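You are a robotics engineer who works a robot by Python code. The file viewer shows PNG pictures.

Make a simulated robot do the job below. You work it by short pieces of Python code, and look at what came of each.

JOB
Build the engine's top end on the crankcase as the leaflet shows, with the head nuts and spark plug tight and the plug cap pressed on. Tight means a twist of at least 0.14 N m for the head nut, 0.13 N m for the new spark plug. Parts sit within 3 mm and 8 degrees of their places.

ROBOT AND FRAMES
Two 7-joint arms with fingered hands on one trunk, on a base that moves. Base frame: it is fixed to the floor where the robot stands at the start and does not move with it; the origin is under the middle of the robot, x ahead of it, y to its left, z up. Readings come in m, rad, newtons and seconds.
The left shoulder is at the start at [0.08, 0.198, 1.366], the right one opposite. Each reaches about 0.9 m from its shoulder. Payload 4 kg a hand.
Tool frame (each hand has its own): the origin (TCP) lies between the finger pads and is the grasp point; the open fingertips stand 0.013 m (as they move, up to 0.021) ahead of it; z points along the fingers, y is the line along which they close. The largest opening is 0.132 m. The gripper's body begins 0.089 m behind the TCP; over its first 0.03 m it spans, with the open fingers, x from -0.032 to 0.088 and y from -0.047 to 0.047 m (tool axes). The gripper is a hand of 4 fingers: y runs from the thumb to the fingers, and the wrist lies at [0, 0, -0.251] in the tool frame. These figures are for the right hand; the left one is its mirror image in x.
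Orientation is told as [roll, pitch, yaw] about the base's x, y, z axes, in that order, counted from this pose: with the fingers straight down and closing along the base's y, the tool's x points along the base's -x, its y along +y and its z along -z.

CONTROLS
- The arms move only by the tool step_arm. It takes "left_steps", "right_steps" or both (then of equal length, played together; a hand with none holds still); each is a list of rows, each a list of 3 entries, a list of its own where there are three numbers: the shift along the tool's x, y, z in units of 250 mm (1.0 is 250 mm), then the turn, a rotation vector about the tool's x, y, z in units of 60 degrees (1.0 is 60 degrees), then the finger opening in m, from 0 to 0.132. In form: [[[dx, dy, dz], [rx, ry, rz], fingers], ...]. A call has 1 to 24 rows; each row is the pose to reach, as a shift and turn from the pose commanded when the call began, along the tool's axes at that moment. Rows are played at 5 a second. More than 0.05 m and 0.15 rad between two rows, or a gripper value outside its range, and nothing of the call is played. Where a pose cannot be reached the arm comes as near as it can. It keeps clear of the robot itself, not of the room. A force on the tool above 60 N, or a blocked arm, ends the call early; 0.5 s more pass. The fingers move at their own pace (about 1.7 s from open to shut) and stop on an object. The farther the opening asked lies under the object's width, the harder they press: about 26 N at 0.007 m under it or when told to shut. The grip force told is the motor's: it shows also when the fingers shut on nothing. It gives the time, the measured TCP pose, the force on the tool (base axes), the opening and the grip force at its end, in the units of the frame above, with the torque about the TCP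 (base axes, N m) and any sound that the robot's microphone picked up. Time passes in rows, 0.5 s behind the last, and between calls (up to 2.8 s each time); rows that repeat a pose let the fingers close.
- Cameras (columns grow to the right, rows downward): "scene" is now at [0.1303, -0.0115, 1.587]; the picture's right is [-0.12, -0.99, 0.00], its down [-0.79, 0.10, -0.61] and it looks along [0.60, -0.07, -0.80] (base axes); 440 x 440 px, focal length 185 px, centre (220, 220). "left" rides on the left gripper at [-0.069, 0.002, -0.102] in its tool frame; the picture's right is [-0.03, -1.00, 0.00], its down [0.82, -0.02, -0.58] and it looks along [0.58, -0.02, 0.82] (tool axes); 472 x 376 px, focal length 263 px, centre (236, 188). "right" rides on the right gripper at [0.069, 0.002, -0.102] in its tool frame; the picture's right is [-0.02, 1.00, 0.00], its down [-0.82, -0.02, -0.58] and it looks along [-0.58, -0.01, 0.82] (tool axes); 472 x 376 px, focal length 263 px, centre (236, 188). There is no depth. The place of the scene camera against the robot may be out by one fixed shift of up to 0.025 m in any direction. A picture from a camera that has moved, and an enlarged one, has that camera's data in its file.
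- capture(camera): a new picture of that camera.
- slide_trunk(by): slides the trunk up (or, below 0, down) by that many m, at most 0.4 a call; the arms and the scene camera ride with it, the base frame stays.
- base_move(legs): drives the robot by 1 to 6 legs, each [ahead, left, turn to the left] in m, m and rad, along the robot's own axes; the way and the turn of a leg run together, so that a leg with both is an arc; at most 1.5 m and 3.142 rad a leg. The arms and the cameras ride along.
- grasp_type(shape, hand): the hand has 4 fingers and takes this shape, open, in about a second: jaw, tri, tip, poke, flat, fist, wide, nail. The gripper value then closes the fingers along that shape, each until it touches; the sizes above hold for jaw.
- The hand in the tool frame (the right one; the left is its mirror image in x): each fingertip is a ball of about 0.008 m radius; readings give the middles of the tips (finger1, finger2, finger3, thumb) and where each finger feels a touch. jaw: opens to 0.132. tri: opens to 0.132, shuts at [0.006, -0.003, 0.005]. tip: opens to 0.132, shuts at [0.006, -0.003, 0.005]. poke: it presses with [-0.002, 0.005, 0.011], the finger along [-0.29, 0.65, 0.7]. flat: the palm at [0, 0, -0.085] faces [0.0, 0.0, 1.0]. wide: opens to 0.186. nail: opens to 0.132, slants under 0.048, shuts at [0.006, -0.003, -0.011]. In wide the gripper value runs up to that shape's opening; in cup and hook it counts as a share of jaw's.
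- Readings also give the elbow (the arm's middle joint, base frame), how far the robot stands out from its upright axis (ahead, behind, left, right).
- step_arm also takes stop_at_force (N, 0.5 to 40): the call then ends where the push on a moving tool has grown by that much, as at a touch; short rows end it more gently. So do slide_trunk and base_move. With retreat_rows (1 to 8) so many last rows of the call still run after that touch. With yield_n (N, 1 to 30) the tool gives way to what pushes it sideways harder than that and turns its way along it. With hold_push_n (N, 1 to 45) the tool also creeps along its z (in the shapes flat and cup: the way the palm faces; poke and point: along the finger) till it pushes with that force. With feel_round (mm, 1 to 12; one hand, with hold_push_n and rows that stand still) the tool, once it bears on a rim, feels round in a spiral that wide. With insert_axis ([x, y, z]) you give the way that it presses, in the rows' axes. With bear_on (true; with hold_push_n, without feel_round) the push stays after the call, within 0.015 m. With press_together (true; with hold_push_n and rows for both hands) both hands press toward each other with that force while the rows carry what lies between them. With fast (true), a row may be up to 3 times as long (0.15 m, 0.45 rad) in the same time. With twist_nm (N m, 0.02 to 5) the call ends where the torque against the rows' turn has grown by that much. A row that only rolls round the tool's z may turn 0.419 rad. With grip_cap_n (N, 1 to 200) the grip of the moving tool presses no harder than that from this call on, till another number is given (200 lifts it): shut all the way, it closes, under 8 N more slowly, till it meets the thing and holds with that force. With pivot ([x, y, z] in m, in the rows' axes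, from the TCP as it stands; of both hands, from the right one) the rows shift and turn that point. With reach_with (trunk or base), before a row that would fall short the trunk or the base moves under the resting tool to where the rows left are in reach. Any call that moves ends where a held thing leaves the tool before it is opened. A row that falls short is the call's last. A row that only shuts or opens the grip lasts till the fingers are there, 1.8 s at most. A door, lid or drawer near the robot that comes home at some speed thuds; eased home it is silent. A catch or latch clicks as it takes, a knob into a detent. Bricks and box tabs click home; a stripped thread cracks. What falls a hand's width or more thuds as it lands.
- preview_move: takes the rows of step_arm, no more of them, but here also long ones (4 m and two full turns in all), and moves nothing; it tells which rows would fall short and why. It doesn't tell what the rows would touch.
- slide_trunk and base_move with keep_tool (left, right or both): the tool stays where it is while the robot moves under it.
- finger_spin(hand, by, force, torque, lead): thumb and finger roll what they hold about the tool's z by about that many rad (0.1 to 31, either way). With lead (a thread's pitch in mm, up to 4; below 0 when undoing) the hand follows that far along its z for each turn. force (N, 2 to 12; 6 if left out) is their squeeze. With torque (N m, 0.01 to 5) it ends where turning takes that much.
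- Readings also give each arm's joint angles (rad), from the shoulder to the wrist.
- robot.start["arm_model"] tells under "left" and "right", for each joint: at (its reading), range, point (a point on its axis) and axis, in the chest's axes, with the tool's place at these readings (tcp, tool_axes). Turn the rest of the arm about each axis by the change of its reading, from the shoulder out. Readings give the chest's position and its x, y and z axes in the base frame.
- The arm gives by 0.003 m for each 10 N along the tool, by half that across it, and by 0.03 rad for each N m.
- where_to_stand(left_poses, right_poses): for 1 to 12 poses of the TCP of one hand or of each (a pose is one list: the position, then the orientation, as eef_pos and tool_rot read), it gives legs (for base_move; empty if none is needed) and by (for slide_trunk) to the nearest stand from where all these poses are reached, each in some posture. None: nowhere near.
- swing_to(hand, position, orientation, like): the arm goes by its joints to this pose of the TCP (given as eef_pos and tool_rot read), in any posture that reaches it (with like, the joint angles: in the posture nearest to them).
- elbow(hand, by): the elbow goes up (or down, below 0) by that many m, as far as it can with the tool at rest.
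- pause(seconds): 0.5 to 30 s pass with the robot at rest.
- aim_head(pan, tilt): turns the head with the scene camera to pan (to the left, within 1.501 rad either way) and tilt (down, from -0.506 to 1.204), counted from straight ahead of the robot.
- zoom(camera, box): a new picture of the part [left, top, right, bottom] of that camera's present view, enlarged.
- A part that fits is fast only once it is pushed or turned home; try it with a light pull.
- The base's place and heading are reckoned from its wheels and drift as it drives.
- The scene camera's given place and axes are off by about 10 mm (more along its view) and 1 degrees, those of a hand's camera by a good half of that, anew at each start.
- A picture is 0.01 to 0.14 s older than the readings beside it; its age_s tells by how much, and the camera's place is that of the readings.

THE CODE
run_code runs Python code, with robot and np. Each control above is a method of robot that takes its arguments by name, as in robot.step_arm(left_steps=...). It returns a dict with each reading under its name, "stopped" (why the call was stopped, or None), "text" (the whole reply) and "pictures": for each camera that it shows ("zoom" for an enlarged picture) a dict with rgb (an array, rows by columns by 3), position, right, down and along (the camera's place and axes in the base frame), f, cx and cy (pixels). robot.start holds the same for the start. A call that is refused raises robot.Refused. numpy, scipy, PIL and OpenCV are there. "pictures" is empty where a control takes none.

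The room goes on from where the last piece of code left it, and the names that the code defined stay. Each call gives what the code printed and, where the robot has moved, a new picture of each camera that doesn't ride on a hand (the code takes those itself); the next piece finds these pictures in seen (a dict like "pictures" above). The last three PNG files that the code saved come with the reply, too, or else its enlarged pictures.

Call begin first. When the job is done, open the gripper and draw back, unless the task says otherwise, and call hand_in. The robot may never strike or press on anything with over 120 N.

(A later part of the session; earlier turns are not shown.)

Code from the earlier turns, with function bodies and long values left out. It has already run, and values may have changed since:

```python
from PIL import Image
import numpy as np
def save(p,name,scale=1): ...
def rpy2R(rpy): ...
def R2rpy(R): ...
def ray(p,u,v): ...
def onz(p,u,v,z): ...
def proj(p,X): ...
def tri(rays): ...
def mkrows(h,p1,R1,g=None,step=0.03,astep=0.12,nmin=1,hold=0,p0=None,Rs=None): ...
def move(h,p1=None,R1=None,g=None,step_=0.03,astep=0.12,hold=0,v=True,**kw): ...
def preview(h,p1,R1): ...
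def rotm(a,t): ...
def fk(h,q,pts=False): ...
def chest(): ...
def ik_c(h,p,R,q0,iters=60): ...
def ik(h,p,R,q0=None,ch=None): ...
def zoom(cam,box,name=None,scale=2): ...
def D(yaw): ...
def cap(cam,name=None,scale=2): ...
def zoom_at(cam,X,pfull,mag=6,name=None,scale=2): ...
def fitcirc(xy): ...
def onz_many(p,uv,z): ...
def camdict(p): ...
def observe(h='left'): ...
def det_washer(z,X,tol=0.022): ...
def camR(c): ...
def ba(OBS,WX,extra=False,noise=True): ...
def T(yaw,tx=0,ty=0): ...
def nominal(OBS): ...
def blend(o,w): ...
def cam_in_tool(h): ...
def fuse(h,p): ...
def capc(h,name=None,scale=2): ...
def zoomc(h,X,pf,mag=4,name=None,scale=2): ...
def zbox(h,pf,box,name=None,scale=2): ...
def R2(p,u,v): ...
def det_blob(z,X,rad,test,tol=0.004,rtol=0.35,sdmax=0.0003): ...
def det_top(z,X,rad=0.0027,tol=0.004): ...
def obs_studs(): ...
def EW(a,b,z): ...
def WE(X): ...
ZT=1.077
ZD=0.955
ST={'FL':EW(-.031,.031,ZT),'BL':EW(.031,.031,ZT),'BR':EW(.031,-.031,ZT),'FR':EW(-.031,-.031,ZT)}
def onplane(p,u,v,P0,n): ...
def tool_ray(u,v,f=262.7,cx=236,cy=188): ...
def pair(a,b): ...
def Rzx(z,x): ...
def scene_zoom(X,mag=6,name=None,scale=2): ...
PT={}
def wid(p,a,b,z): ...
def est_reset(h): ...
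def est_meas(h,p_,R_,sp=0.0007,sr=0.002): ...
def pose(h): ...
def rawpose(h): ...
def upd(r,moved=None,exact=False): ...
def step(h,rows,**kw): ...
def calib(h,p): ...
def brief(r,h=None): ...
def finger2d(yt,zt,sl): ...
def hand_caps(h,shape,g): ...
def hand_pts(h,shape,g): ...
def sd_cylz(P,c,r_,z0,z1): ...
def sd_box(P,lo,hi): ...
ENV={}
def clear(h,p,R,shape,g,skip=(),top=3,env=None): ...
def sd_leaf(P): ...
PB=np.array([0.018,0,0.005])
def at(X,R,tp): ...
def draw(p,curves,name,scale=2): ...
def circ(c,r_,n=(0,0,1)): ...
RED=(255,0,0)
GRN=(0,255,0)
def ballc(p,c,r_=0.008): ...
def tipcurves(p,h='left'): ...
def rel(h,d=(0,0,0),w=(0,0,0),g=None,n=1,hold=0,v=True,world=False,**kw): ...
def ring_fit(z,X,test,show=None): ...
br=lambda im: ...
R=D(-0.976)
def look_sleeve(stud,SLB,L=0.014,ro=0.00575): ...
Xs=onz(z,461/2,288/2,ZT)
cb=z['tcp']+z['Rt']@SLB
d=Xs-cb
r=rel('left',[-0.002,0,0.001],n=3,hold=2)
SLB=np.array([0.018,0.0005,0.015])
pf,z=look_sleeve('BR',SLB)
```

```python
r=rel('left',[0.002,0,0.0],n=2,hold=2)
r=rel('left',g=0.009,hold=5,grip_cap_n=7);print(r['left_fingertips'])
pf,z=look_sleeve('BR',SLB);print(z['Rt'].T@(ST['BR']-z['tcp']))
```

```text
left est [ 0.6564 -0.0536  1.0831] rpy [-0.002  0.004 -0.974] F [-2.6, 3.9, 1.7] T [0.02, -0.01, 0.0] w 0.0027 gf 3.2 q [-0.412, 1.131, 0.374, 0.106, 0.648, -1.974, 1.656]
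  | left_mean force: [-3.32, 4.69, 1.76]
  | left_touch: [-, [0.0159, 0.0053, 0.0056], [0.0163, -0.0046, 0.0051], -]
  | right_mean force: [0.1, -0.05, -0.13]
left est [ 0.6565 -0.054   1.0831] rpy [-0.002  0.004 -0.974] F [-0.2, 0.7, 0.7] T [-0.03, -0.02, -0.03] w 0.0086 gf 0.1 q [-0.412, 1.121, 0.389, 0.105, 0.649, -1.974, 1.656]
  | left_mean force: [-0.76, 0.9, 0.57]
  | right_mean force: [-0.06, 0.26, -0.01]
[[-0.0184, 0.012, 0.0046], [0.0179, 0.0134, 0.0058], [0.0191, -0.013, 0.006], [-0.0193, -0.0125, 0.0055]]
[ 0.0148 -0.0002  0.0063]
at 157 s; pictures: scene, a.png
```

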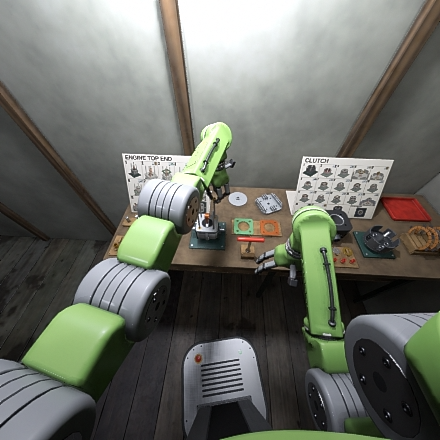

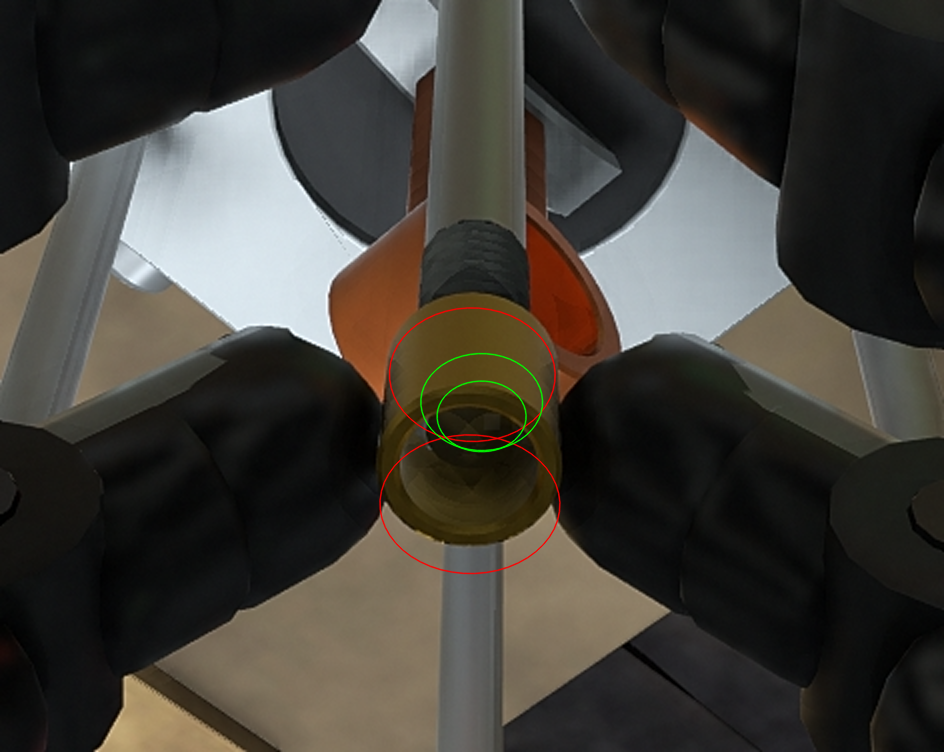

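```python
r=rel('left',[-0.0025,0.0003,0.0],n=3,hold=2)
r=rel('left',[0,0,-0.015],n=10,world=True,hold=2,stop_at_force=4)
pf,z=look_sleeve('BR',SLB);print(z['Rt'].T@(ST['BR']-z['tcp']))
```

```text
left est [ 0.6584 -0.0564  1.083 ] rpy [-0.002  0.003 -0.974] F [0.1, 0.9, 0.2] T [-0.01, 0.01, 0.02] w 0.0089 gf 0.1 q [-0.415, 1.148, 0.346, 0.113, 0.644, -1.965, 1.655]
  | left_mean force: [-0.49, 0.9, -0.08]
  | left_touch: [-, [0.0179, 0.0064, 0.0048], [0.0196, -0.0055, 0.0051], -]
  | right_mean force: [0.01, 0.46, -0.02]
left est [ 0.6583 -0.0564  1.0679] rpy [-0.002  0.003 -0.974] F [-0.5, -0.2, -0.4] T [-0.04, 0.01, 0.0] w 0.009 gf 0.1 q [-0.415, 1.15, 0.304, 0.133, 0.628, -1.932, 1.637]
  | left_mean force: [-0.2, -0.2, -0.37]
  | left_touch: [-, [0.017, 0.0057, 0.0048], [0.0197, -0.0057, 0.0047], -]
  | right_mean force: [0.47, -0.34, 0.29]
[ 0.0179 -0.0003 -0.009 ]
at 161 s; pictures: scene, a.png
```

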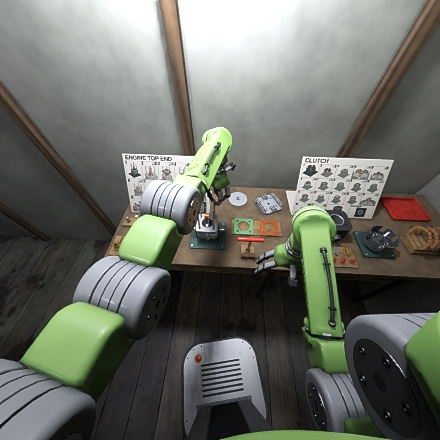

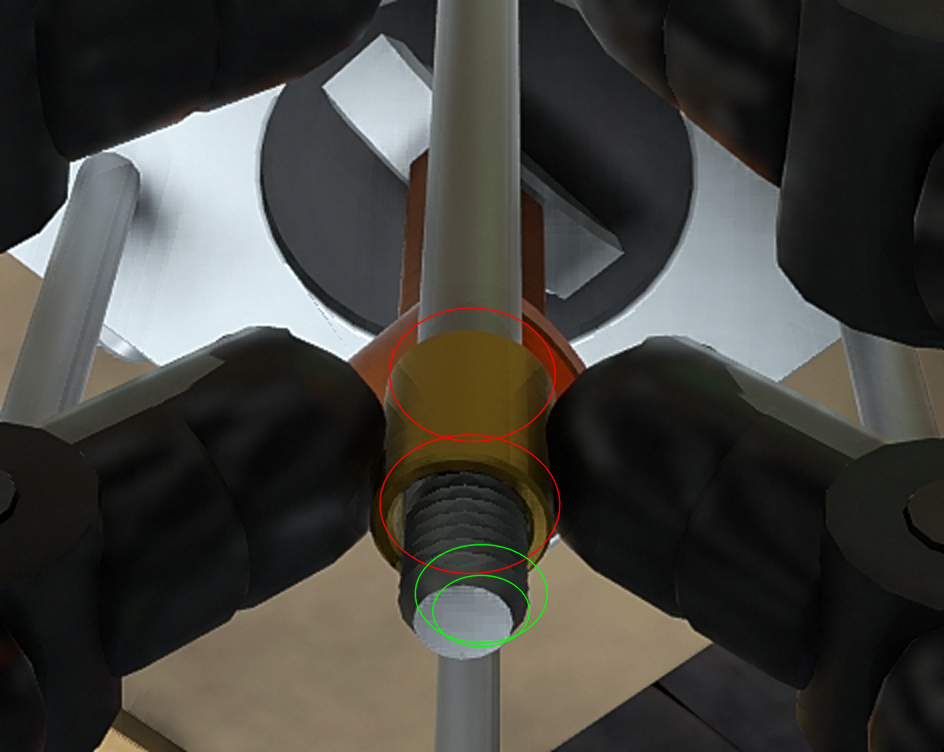

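```python
p0,Rc0=pose('left');X0=p0+Rc0@PB
for tilt in (0,0.2,0.27,0.35):
    for zz in (1.03,1.0,0.995,0.98,0.967):
        R=T(-0.974,0,tilt);p=at([X0[0],X0[1],zz],R,PB)
        q,e=ik('left',p,R)
        print(tilt,zz,round(e,4),np.round(q,2),np.round(p-0.251*R[:,2],3),clear('left',p,R,'tip',0.0115,top=3))
```

```text
0 1.03 0.0001 [-0.41  1.19  0.14  0.2   0.58 -1.84  1.59] [ 0.658 -0.057  1.286] [(1.5, 'studBR', 'dist'), (29.5, 'studBL', 'prox'), (29.6, 'eye', 'dist')]
0 1.0 0.0008 [-0.41  1.34 -0.21  0.33  0.54 -1.75  1.55] [ 0.658 -0.057  1.256] [(1.5, 'studBR', 'dist'), (22.4, 'eye', 'dist'), (29.1, 'studBL', 'prox')]
0 0.995 0.0017 [-0.41  1.33 -0.21  0.33  0.53 -1.73  1.54] [ 0.658 -0.057  1.251] [(1.5, 'studBR', 'dist'), (23.1, 'eye', 'dist'), (29.1, 'studBL', 'prox')]
0 0.98 0.0056 [-0.41  1.37 -0.25  0.25  0.49 -1.63  1.5 ] [ 0.658 -0.057  1.236] [(-7.0, 'studBR', 'palm'), (15.0, 'deck', 'dist'), (26.0, 'studBL', 'palm')]
0 0.967 0.0093 [-0.41  1.42 -0.3   0.18  0.45 -1.54  1.46] [ 0.658 -0.057  1.223] [(-14.5, 'studBR', 'palm'), (2.0, 'deck', 'dist'), (25.5, 'studBL', 'palm')]
0.2 1.03 0.04 [-0.45  1.14 -0.04  0.56  0.66 -2.24  1.78] [ 0.687 -0.098  1.277] [(1.5, 'studBR', 'dist'), (29.6, 'eye', 'dist'), (35.5, 'studBL', 'mid')]
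0.2 1.0 0.0448 [-0.45  1.08 -0.03  0.59  0.63 -2.2   1.75] [ 0.687 -0.098  1.247] [(1.5, 'studBR', 'dist'), (22.4, 'eye', 'dist'), (30.4, 'shank', 'dist')]
0.2 0.995 0.0458 [-0.45  1.07 -0.03  0.6   0.62 -2.19  1.74] [ 0.687 -0.098  1.242] [(1.5, 'studBR', 'dist'), (23.1, 'eye', 'dist'), (28.4, 'deck', 'dist')]
0.2 0.98 0.0487 [-0.45  1.04 -0.02  0.61  0.61 -2.16  1.73] [ 0.687 -0.098  1.227] [(1.5, 'studBR', 'dist'), (15.0, 'deck', 'dist'), (28.1, 'eye', 'dist')]
0.2 0.967 0.0515 [-0.45  1.02 -0.03  0.61  0.59 -2.14  1.71] [ 0.687 -0.098  1.214] [(1.4, 'studBR', 'palm'), (2.0, 'deck', 'dist'), (29.8, 'shank', 'dist')]
0.27 1.03 0.0557 [-0.47  1.17 -0.06  0.54  0.64 -2.28  1.79] [ 0.696 -0.112  1.272] [(1.5, 'studBR', 'dist'), (29.6, 'eye', 'dist'), (36.6, 'studBL', 'mid')]
0.27 1.0 0.0603 [-0.47  1.1  -0.04  0.57  0.61 -2.24  1.76] [ 0.696 -0.112  1.242] [(1.5, 'studBR', 'dist'), (22.4, 'eye', 'dist'), (30.4, 'deck', 'dist')]
0.27 0.995 0.0612 [-0.47  1.09 -0.04  0.57  0.6  -2.23  1.75] [ 0.696 -0.112  1.237] [(1.5, 'studBR', 'dist'), (23.1, 'eye', 'dist'), (26.1, 'deck', 'dist')]
0.27 0.98 0.0641 [-0.47  1.06 -0.04  0.58  0.59 -2.21  1.74] [ 0.696 -0.112  1.222] [(1.5, 'studBR', 'dist'), (15.0, 'deck', 'dist'), (28.1, 'eye', 'dist')]
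0.27 0.967 0.0668 [-0.47  1.04 -0.04  0.59  0.58 -2.19  1.73] [ 0.696 -0.112  1.209] [(1.5, 'studBR', 'dist'), (2.0, 'deck', 'dist'), (29.8, 'shank', 'dist')]
0.35 1.03 0.0738 [-0.48  1.19 -0.08  0.51  0.6  -2.31  1.79] [ 0.707 -0.128  1.264] [(1.5, 'studBR', 'dist'), (29.6, 'eye', 'dist'), (37.9, 'studBL', 'mid')]
0.35 1.0 0.0786 [-0.48  1.14 -0.07  0.53  0.58 -2.27  1.76] [ 0.707 -0.128  1.234] [(1.5, 'studBR', 'dist'), (22.4, 'eye', 'dist'), (27.7, 'deck', 'dist')]
0.35 0.995 0.0795 [-0.48  1.13 -0.07  0.53  0.57 -2.26  1.76] [ 0.707 -0.128  1.229] [(1.5, 'studBR', 'dist'), (23.1, 'eye', 'dist'), (23.5, 'deck', 'dist')]
0.35 0.98 0.0823 [-0.48  1.09 -0.06  0.55  0.56 -2.24  1.74] [ 0.707 -0.128  1.214] [(1.5, 'studBR', 'dist'), (13.2, 'deck', 'dist'), (28.1, 'eye', 'dist')]
0.35 0.967 0.0849 [-0.48  1.07 -0.06  0.56  0.55 -2.23  1.73] [ 0.707 -0.128  1.201] [(1.5, 'studBR', 'dist'), (2.0, 'deck', 'dist'), (27.9, 'crank', 'dist')]
at 161 s; pictures: none, as the robot has not moved
```

```python
r=rel('left',[0,0,-0.035],n=12,world=True,hold=2,stop_at_force=4)
if not r['stopped']: r=rel('left',[0,0,-0.029],n=12,world=True,hold=2,stop_at_force=4)
print(r['chest position'])
pf,z=look_sleeve('BR',SLB);print(z['Rt'].T@(ST['BR']-z['tcp']))
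```

```text
left est [ 0.6585 -0.0568  1.0331] rpy [-0.002  0.002 -0.974] F [0.9, 0.1, -0.1] T [0.0, -0.01, -0.03] w 0.0087 gf 0.0 q [-0.415, 1.189, 0.14, 0.19, 0.581, -1.84, 1.592]
  | left_mean force: [-0.4, 0.66, 0.05]
  | left_touch: [-, [0.0173, 0.0055, 0.0052], [0.0187, -0.0052, 0.0053], -]
  | right_mean force: [0.1, -0.29, 0.02]
left est [ 0.6585 -0.0569  1.004 ] rpy [-0.002  0.002 -0.974] F [0.9, -0.5, -0.1] T [0.02, 0.02, 0.02] w 0.0093 gf 0.0 q [-0.414, 1.339, -0.143, 0.225, 0.522, -1.709, 1.531]
  | left_mean force: [0.3, 0.05, -0.13]
  | left_touch: [-, [0.0183, 0.0054, 0.0054], [0.0189, -0.0046, 0.0051], -]
  | right_mean force: [0.23, 0.08, -0.34]
[0.0024, -0.0018, 1.4045]
[ 0.0183 -0.0003 -0.0727]
at 168 s; pictures: scene, a.png
```

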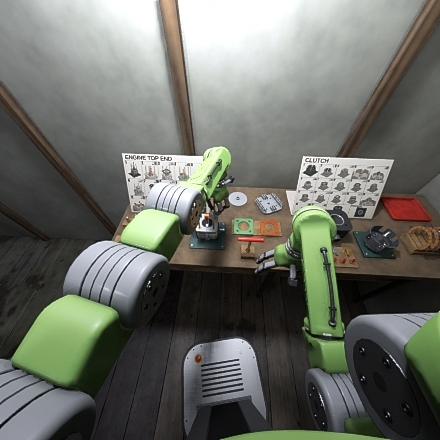

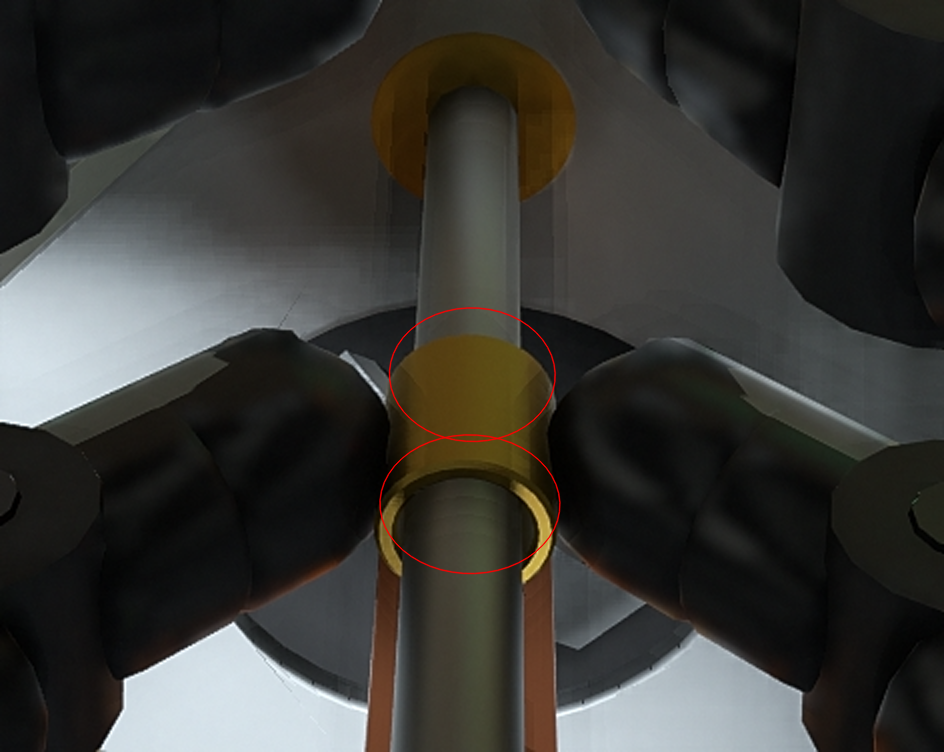

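```python
r=rel('left',[0,0,-0.008],n=6,world=True,hold=1,stop_at_force=3)
r=rel('left',g=0.022,hold=4)
pf=capc('left');z=zoomc('left',np.r_[ST['BR'][:2],ZD+0.01],pf,4)
c=np.r_[ST['BR'][:2],ZD]
draw(z,[(circ(c,0.00575),RED),(circ(c+[0,0,0.014],0.00575),RED)],'a.png')
r=rel('left',[0,0,0.125],n=12,world=True)
```

```text
left est [ 0.6583 -0.0567  0.9962] rpy [-0.002  0.002 -0.975] F [0.7, -0.6, 0.5] T [-0.03, -0.01, 0.01] w 0.0092 gf 0.0 q [-0.415, 1.318, -0.19, 0.319, 0.536, -1.738, 1.545]
  | left_touch: [-, [0.0183, 0.0056, 0.0051], [0.0191, -0.0049, 0.0051], -]
left est [ 0.6582 -0.0566  0.9962] rpy [-0.002  0.001 -0.974] F [-0.3, -0.4, -0.2] T [-0.01, -0.01, 0.02] w 0.0217 gf 0.2 q [-0.415, 1.318, -0.19, 0.319, 0.536, -1.738, 1.545]
  | left_mean force: [0.02, -0.31, 0.06]
  | right_mean force: [0.15, -0.15, -0.09]
left est [ 0.6583 -0.0571  1.1206] rpy [-0.002  0.001 -0.974] F [-0.3, -0.3, -0.7] T [-0.01, 0.01, 0.0] w 0.0217 gf 0.1 q [-0.414, 1.159, 0.148, 0.525, 0.85, -2.313, 1.861]
at 174 s; pictures: scene, a.png
```

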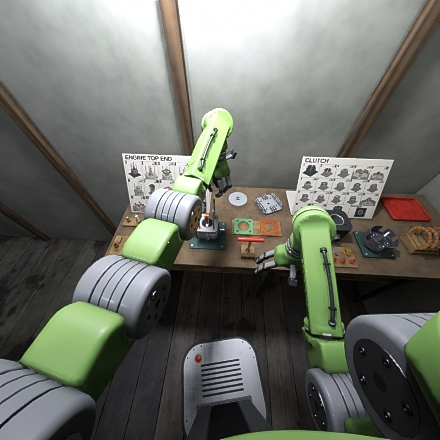

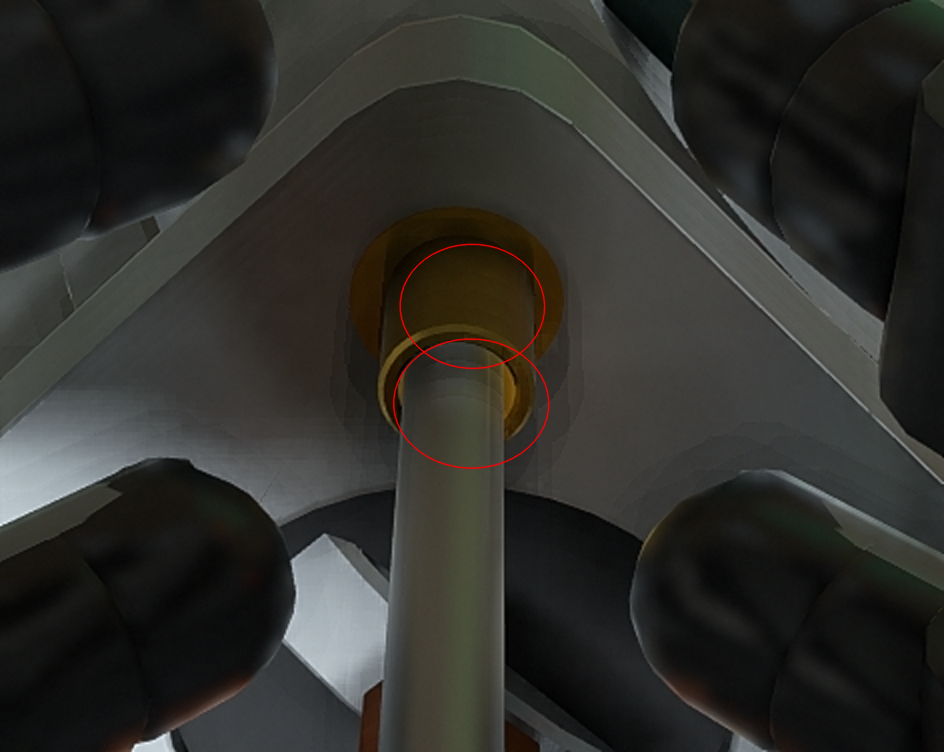

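```python
del ENV['sl1'];ENV['slBR']=lambda P: sd_cylz(P,ST['BR'],0.0058,ZD,ZD+0.014)
R=D(3.1);print(clear('left',at(np.r_[PT['sl2'][:2],0.867],R,PB),R,'tip',0.019,top=5))
move('left',[0.61,0.14,1.12],D(-2.0),v=False)
move('left',[0.58,0.33,0.96],R,g=0.019,v=False)
r=move('left',at(np.r_[PT['sl2'][:2],0.885],R,PB),R)
pf=capc('left');z=zoomc('left',PT['sl2'],pf,4)
draw(z,[(circ(PT['sl2'],0.00575),RED),(circ(PT['sl2']-[0,0,0.014],0.00575),RED)]+tipcurves(z),'a.png')
print(ring_fit(z,PT['sl2'],br))
```

```text
[(2.0, 'board', 'dist'), (2.7, 'n2', 'dist'), (3.7, 'sl2', 'dist'), (4.4, 'peg4', 'dist'), (5.4, 'n3', 'mid')]
left est [0.5682 0.3462 0.8902] rpy [-0.    -0.002  3.1  ] F [-0.3, -0.5, -0.6] T [0.04, 0.0, 0.03] w 0.0189 gf 0.1 q [0.293, 0.452, 0.185, 0.97, 0.642, -1.965, -1.264]
[]
at 181 s; pictures: scene, a.png
```

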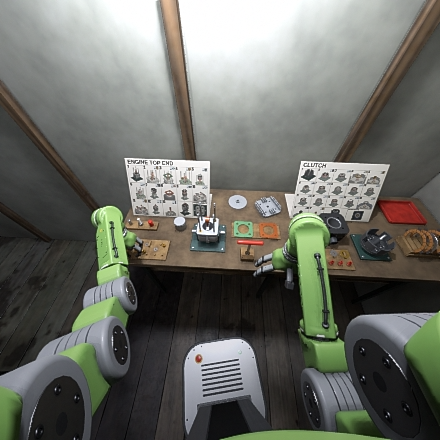

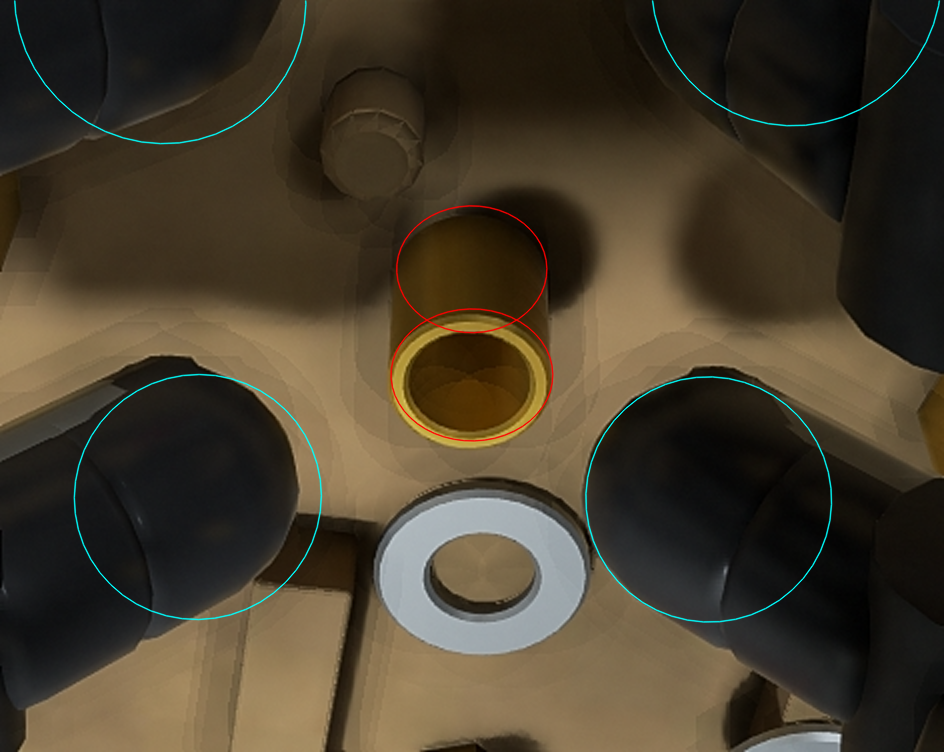

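```python
PB=np.array([0.018,0.0007,0.005])
X=onz(z,469/2,381/2,0.871);print(X)
r=move('left',at(np.r_[X[:2],0.8675],R,PB),R,step_=0.004,hold=1)
pf=capc('left');z=zoomc('left',X,pf,4)
draw(z,[(circ(X,0.00575),RED),(circ(X-[0,0,0.014],0.00575),RED)]+tipcurves(z),'b.png')
r=rel('left',g=0.008,hold=6,grip_cap_n=5);print(r['left_fingertips'])
r=rel('left',[0,0,0.02],n=4,world=True)
pf=capc('left');z=zoomc('left',pf['tcp']+pf['Rt']@PB,pf,4)
c=pf['tcp']+pf['Rt']@(PB+[0,0,-0.0035])
draw(z,[(circ(c,0.00575),RED),(circ(c-[0,0,0.014],0.00575),RED)]+tipcurves(z),'a.png')
```

```text
[0.587  0.3465 0.871 ]
left est [0.5689 0.3474 0.8727] rpy [-0.001  0.001  3.099] F [-1.0, 0.0, -0.2] T [-0.03, 0.0, -0.01] w 0.0189 gf 0.0 q [0.297, 0.475, 0.148, 0.934, 0.604, -1.885, -1.307]
left est [0.5686 0.347  0.873 ] rpy [-0.001  0.002  3.099] F [-0.8, 0.2, 0.4] T [0.0, -0.01, 0.0] w 0.0076 gf 0.1 q [0.297, 0.475, 0.148, 0.934, 0.604, -1.885, -1.307]
  | left_mean force: [-0.33, -0.07, -0.01]
  | left_touch: [-, [0.0169, 0.0065, 0.0057], [0.0177, -0.0053, 0.0067], -]
  | right_mean force: [-0.16, -0.11, 0.08]
[[-0.0181, 0.0129, 0.005], [0.0181, 0.0134, 0.0057], [0.0181, -0.0127, 0.0055], [-0.0189, -0.0124, 0.005]]
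left est [0.569  0.3471 0.8928] rpy [-0.     0.002  3.099] F [-0.1, 0.4, -0.2] T [-0.03, 0.0, -0.03] w 0.0081 gf 0.0 q [0.297, 0.45, 0.195, 0.972, 0.646, -1.969, -1.265]
  | left_touch: [-, [0.0178, 0.0057, 0.0052], [0.0176, -0.0062, 0.0048], -]
at 185 s; pictures: scene, b.png, a.png
```

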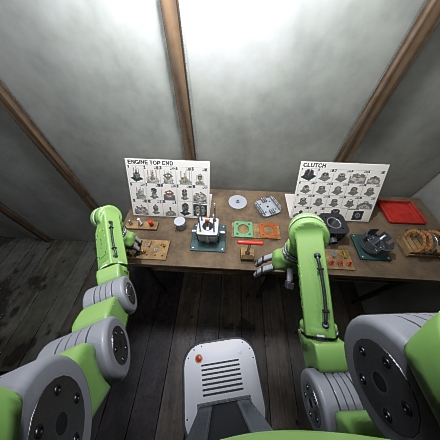

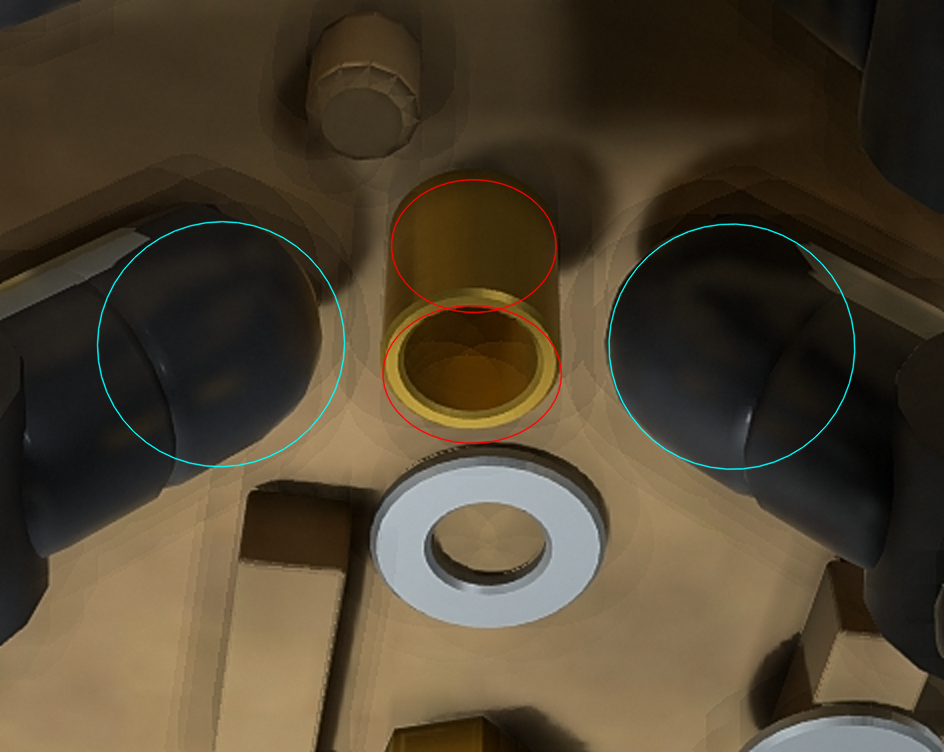

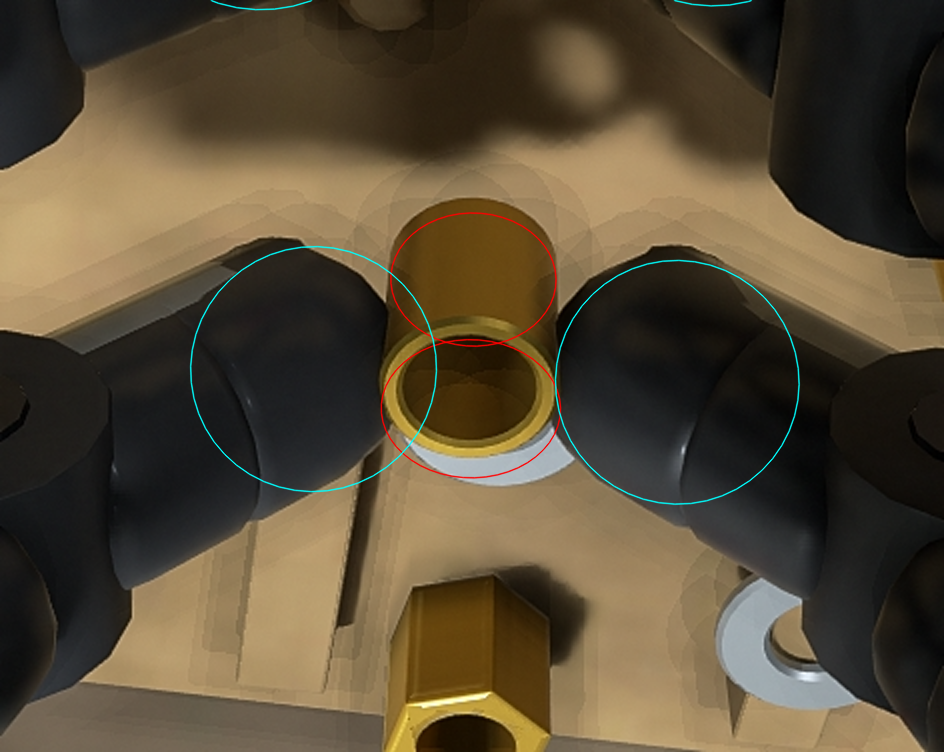

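```python
SLB=np.array([0.0167,0.0008,0.0157])
R=D(2.166)
move('left',[0.59,0.30,1.0],D(2.8),step_=0.015,astep=0.06,v=False)
move('left',[0.60,0.14,1.12],R,step_=0.015,astep=0.06,v=False)
move('left',at(ST['FL']+[0,0,0.025],R,SLB),R,step_=0.015,v=False)
r=move('left',at(ST['FL']+[0,0,0.011],R,SLB),R,step_=0.007)
pf,z=look_sleeve('FL',SLB)
```

```text
left est [0.5903 0.0449 1.1039] rpy [0.001 0.001 2.167] F [0.3, 0.0, -0.8] T [0.02, -0.01, 0.01] w 0.0085 gf 0.1 q [-0.29, 0.361, 1.051, 0.51, 0.976, -2.482, -1.281]
  | left_touch: [-, [0.0167, 0.0047, 0.0049], [0.0182, -0.0066, 0.0043], -]
at 195 s; pictures: scene, a.png
```

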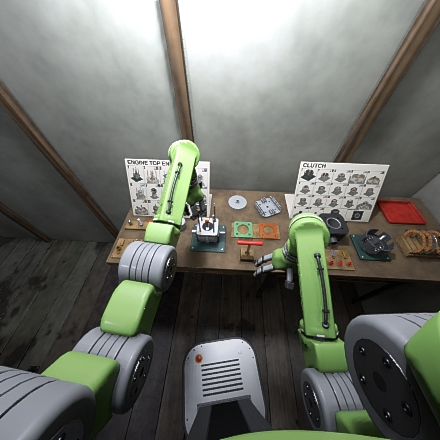

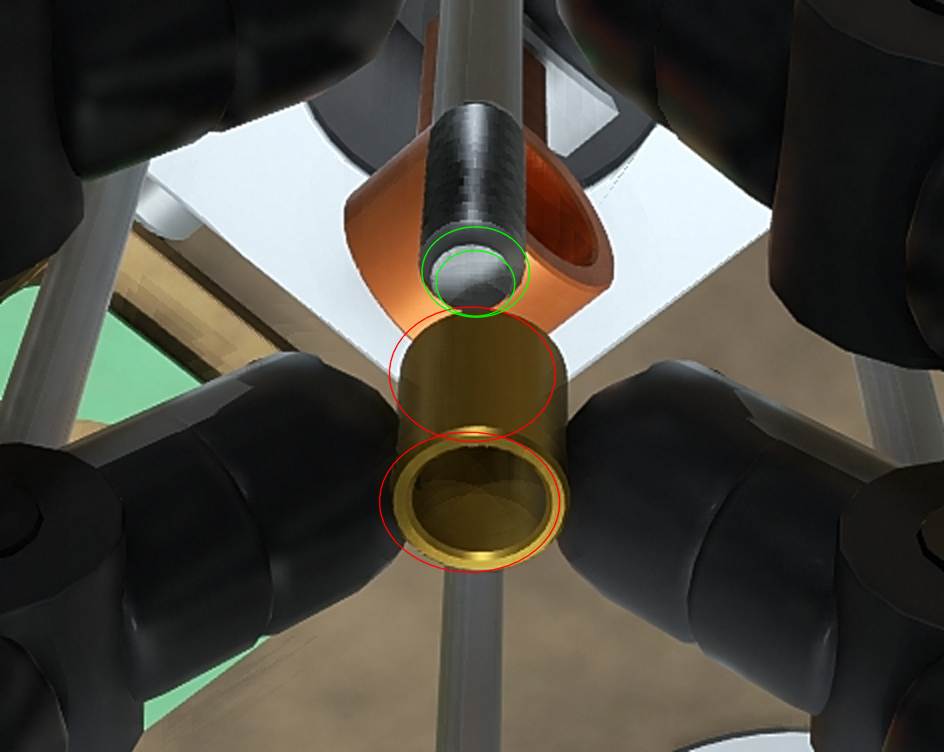

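```python
def ontool(z,u,v,zt):
    return z['Rt'].T@(onplane(z,u/2,v/2,z['tcp']+z['Rt'][:,2]*zt,z['Rt'][:,2])-z['tcp'])
SLB=ontool(z,483,375,0.0157);print(SLB,ontool(z,480,498,0.0017))
Xs=onz(z,472/2,278/2,ZT);cb=z['tcp']+z['Rt']@SLB;d=Xs-cb;print(d)
r=rel('left',[d[0],d[1],d[2]+0.002],n=3,world=True)
r=rel('left',[0,0,-0.008],n=8,world=True,stop_at_force=2.5)
pf,z=look_sleeve('FL',SLB)
```

```text
[0.0166 0.0001 0.0157] [0.0162 0.0001 0.0017]
[-0.001  -0.0001 -0.0115]
left est [0.5892 0.0448 1.0946] rpy [0.001 0.002 2.168] F [-0.9, -0.1, -0.3] T [-0.01, -0.01, 0.03] w 0.0069 gf 0.1 q [-0.29, 0.346, 1.037, 0.531, 0.958, -2.459, -1.299]
  | left_touch: [-, [0.017, 0.0054, 0.0062], [0.0181, -0.0053, 0.006], -]
left est [0.5893 0.0448 1.0863] rpy [0.001 0.003 2.168] F [0.9, 0.1, 0.3] T [-0.01, 0.02, -0.04] w 0.0073 gf 0.0 q [-0.29, 0.339, 1.016, 0.546, 0.941, -2.435, -1.316]
  | left_touch: [-, [0.0168, 0.0051, 0.0046], [0.0177, -0.006, 0.0058], -]
at 199 s; pictures: scene, a.png
```

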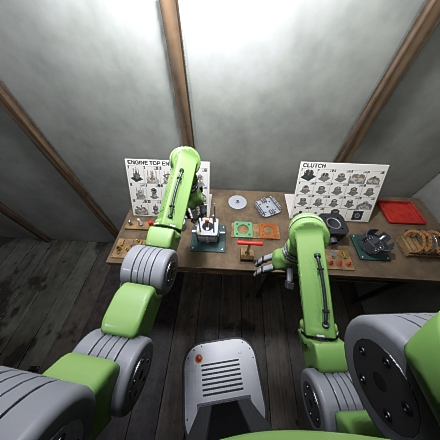

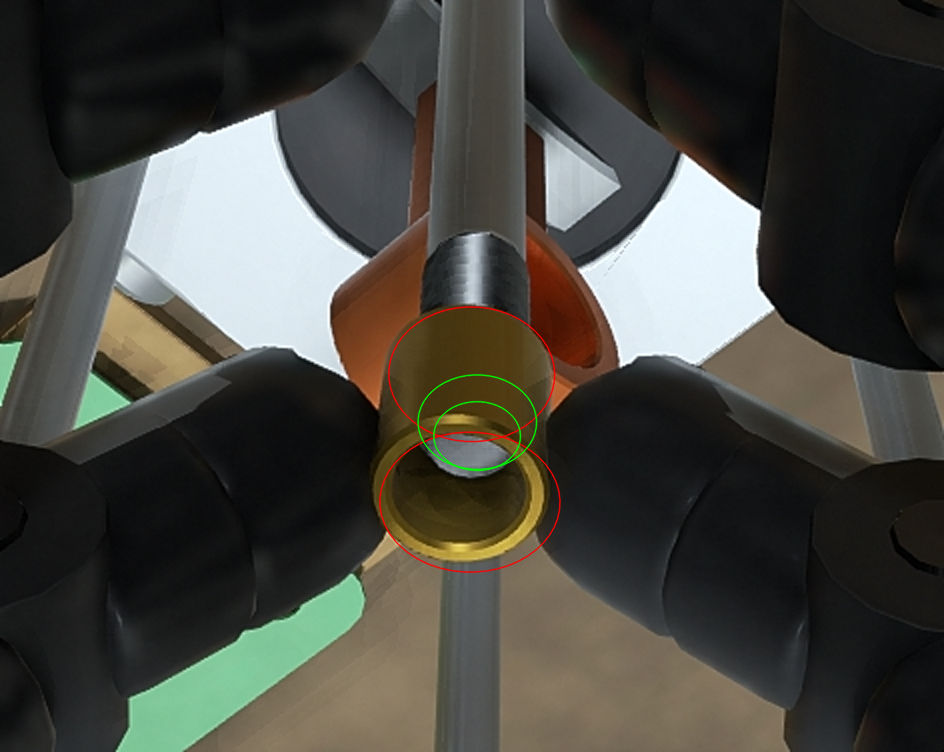

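```python
r=rel('left',[-0.0008,-0.0003,0.008],n=8,stop_at_force=3)
r=rel('left',[0,0,-0.04],n=14,world=True,stop_at_force=3)
pf,z=look_sleeve('FL',SLB)
p0,Rc0=pose('left');X0=p0+Rc0@PB
for tilt in (0.3,):
    for zz in (1.03,1.0,0.98,0.967):
        R=T(2.168,0,tilt);p=at([X0[0],X0[1],zz],R,PB)
        q,e=ik('left',p,R)
        print(tilt,zz,round(e,4),np.round(q,2),np.round(p-0.251*R[:,2],3),clear('left',p,R,'tip',0.0115,top=3))
```

```text
left est [0.5892 0.0453 1.078 ] rpy [0.002 0.004 2.169] F [0.4, -0.4, 0.9] T [-0.03, -0.01, 0.02] w 0.008 gf 0.1 q [-0.288, 0.337, 0.993, 0.559, 0.923, -2.41, -1.333]
  | left_touch: [-, [0.0173, 0.0051, 0.005], [0.0184, -0.0048, 0.0048], -]
left est [0.5892 0.0453 1.0381] rpy [0.002 0.004 2.169] F [0.1, -0.3, -0.6] T [-0.02, -0.01, 0.02] w 0.0078 gf 0.0 q [-0.288, 0.326, 0.89, 0.606, 0.843, -2.295, -1.415]
  | left_touch: [-, [0.0182, 0.0048, 0.0052], [0.0188, -0.0048, 0.005], -]
0.3 1.03 0.0 [-0.19  0.07  0.94  0.87  0.9  -2.06 -1.62] [0.547 0.107 1.269] [(1.6, 'studFL', 'dist'), (29.1, 'eye', 'dist'), (36.8, 'studBL', 'mid')]
0.3 1.0 0.0 [-0.19  0.08  0.86  0.89  0.86 -1.97 -1.68] [0.547 0.107 1.239] [(1.6, 'studFL', 'dist'), (21.8, 'eye', 'dist'), (29.3, 'deck', 'dist')]
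0.3 0.98 0.0 [-0.19  0.09  0.8   0.89  0.83 -1.91 -1.72] [0.547 0.107 1.219] [(1.6, 'studFL', 'dist'), (14.3, 'deck', 'dist'), (27.6, 'eye', 'dist')]
0.3 0.967 0.0 [-0.19  0.1   0.76  0.89  0.81 -1.87 -1.74] [0.547 0.107 1.206] [(1.6, 'studFL', 'dist'), (2.0, 'deck', 'dist'), (29.3, 'crank', 'dist')]
at 204 s; pictures: scene, a.png
```

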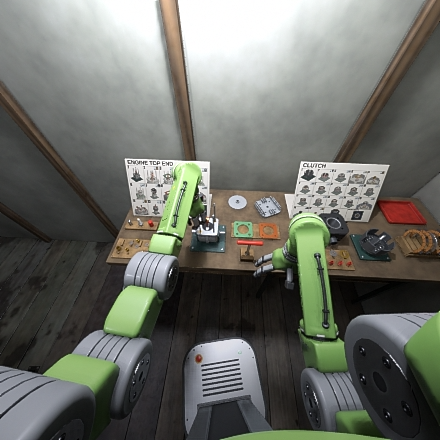

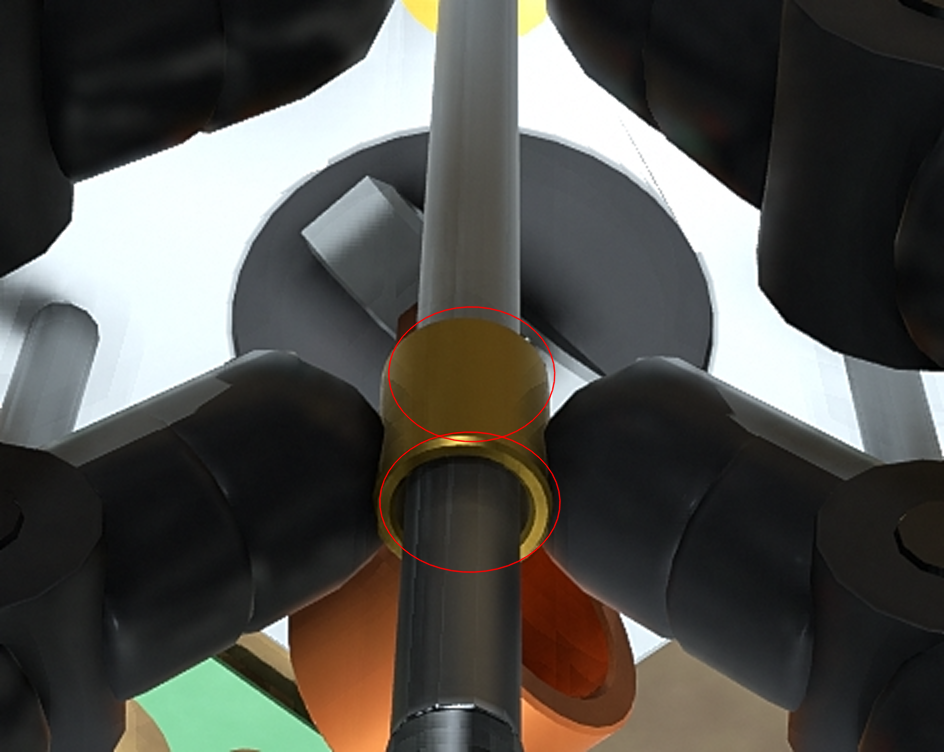

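```python
r=rel('left',w=[0,0.3,0],n=10,pivot=[0.018,0.0,0.005],hold=1)
p0,Rc0=pose('left');X0=p0+Rc0@PB;print(X0)
r=rel('left',[0,0,0.972-X0[2]],n=16,world=True,stop_at_force=3)
if not r['stopped']: r=rel('left',[0,0,-0.008],n=8,world=True,stop_at_force=2.5)
p0,Rc0=pose('left');X0=p0+Rc0@PB;print(X0)
pf=capc('left');z=zoomc('left',np.r_[ST['FL'][:2],ZD+0.01],pf,4)
c=np.r_[ST['FL'][:2],ZD]
draw(z,[(circ(c,0.00575),RED),(circ(c+[0,0,0.014],0.00575),RED)],'a.png')
```

```text
left est [0.5887 0.0462 1.033 ] rpy [0.002 0.303 2.168] F [-0.1, -0.1, -0.8] T [0.01, 0.04, -0.04] w 0.0083 gf 0.0 q [-0.188, 0.066, 0.951, 0.887, 0.918, -2.077, -1.609]
  | left_touch: [-, [0.0179, 0.0061, 0.0046], [0.0189, -0.0048, 0.0054], -]
[0.5986 0.0303 1.0336]
left est [0.5887 0.0465 0.9713] rpy [0.001 0.303 2.167] F [0.4, 0.1, -0.2] T [-0.04, 0.04, -0.03] w 0.0075 gf 0.0 q [-0.188, 0.086, 0.801, 0.878, 0.813, -1.881, -1.742]
  | left_touch: [-, [0.0183, 0.0066, 0.0046], [0.0187, -0.0042, 0.0045], -]
left est [0.5881 0.046  0.9657] rpy [0.    0.301 2.166] F [0.7, 0.1, 0.8] T [-0.01, 0.01, 0.0] w 0.0075 gf 0.1 q [-0.19, 0.086, 0.792, 0.878, 0.806, -1.868, -1.749]
STOPPED: stopped in row 8 (left hand): the force on the tool changed by as much as was asked; the commanded pose now lies on the row's line, as far along as the tool got
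  | left_touch: [-, [0.0167, 0.0048, 0.0048], [0.0189, -0.0061, 0.0048], -]
  | stopped in row 8 (left hand): the force on the tool changed by as much as was asked; the commanded pose now lies on the row's line, as far along as the tool got
[0.598  0.0301 0.9662]
at 213 s; pictures: scene, a.png
```

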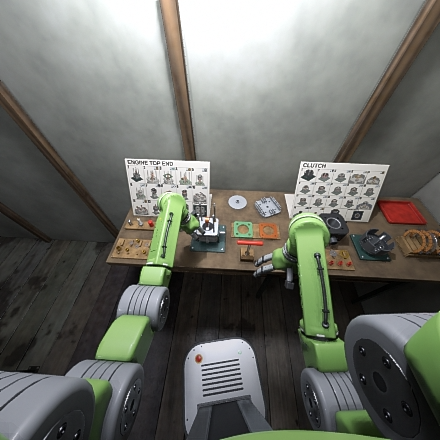

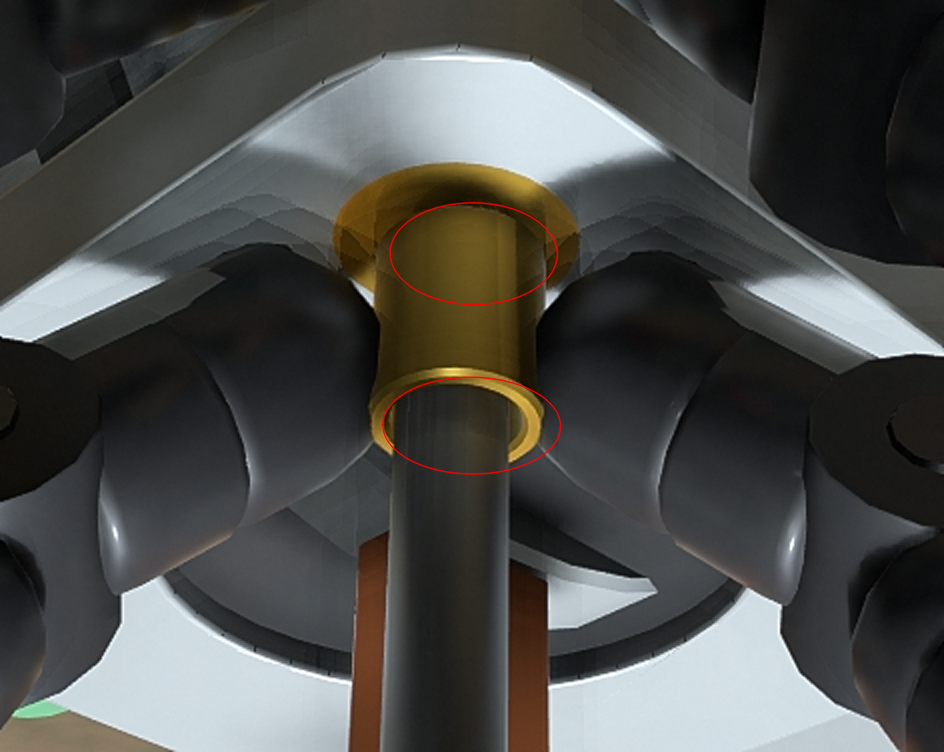

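```python
r=rel('left',g=0.02,hold=4)
pf=capc('left');z=zoomc('left',np.r_[ST['FL'][:2],ZD+0.01],pf,4,'a.png')
del ENV['sl2'];ENV['slFL']=lambda P: sd_cylz(P,ST['FL'],0.0058,ZD,ZD+0.014)
r=rel('left',[0,0,0.01],n=2,world=True,v=False)
r=rel('left',[-0.025,0.036,0.01],n=4,world=True,v=False)
r=move('left',[0.55,0.15,1.06],T(2.6,0,0.3),v=False)
Rl=T(2.95,0,0.55);print(ik('left',[0.66,0.20,1.02],Rl),clear('left',np.array([0.66,0.20,1.02]),Rl,'tip',0.13))
r=move('left',[0.66,0.20,1.02],Rl,g=0.13)
LF=capc('left','b.png')
```

```text
left est [0.588  0.0461 0.9658] rpy [0.    0.301 2.164] F [-0.2, 0.2, 0.9] T [0.01, -0.02, -0.02] w 0.0195 gf 0.1 q [-0.19, 0.086, 0.796, 0.878, 0.808, -1.871, -1.747]
  | left_mean force: [-0.01, 0.2, 0.08]
  | right_mean force: [-0.09, 0.13, -0.06]
(array([ 0.0598, -0.0011,  0.8371,  1.0332,  0.6075, -1.5939, -1.3446]), np.float64(1.0157096439728671e-05)) [(85.4, 'block', 'dist'), (85.6, 'studFL', 'mid'), (89.4, 'studBL', 'mid')]
left est [0.6601 0.2004 1.019 ] rpy [0.001 0.548 2.95 ] F [0.0, -0.7, -0.6] T [-0.01, 0.03, -0.01] w 0.1294 gf 0.0 q [0.063, -0.01, 0.869, 1.0, 0.606, -1.585, -1.353]
at 219 s; pictures: scene, a.png, b.png
```

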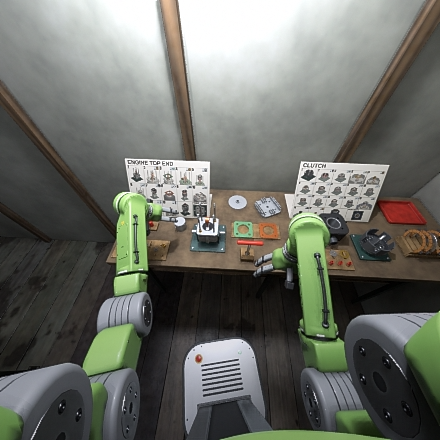

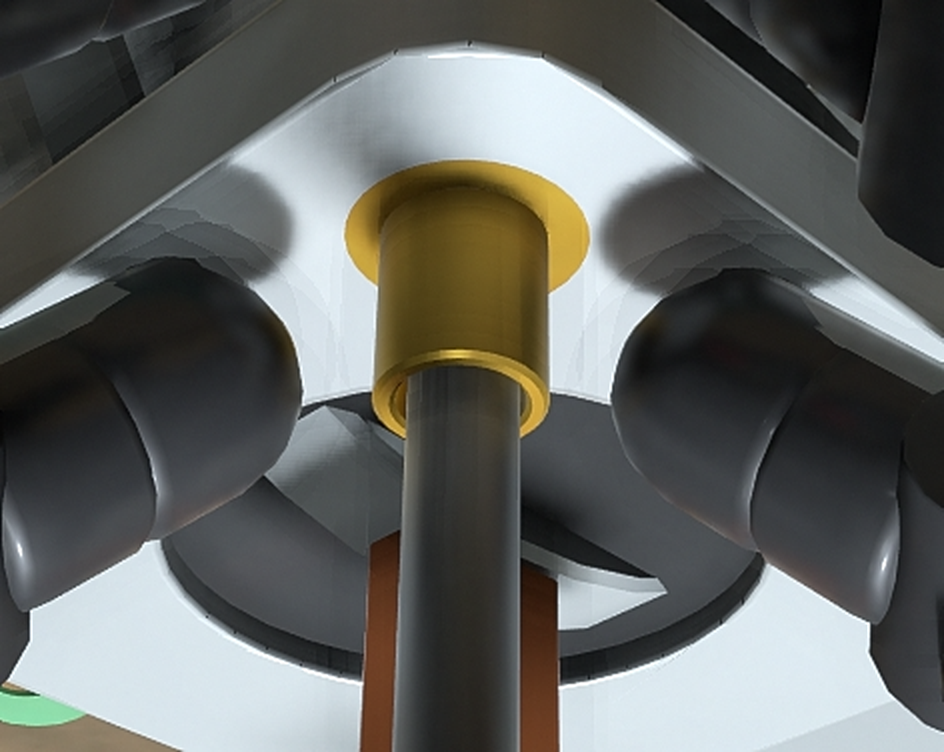

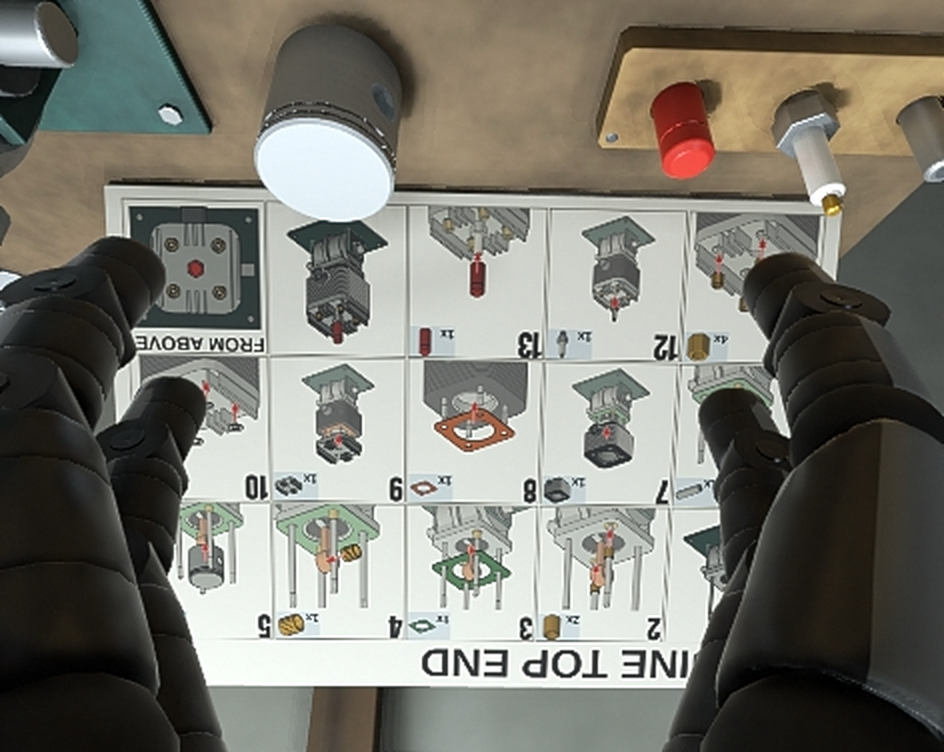

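```python
def zflip(box,name):
    z=zoom('left',box);im=Image.fromarray(np.asarray(z['rgb']).astype(np.uint8)).rotate(180);im.resize((im.width*2,im.height*2),Image.LANCZOS).save(name)
zflip([200,230,330,330],'a.png');zflip([80,230,210,330],'b.png');zflip([130,100,330,255],'c.png')
```

```text
at 219 s; pictures: a.png, b.png, c.png
```

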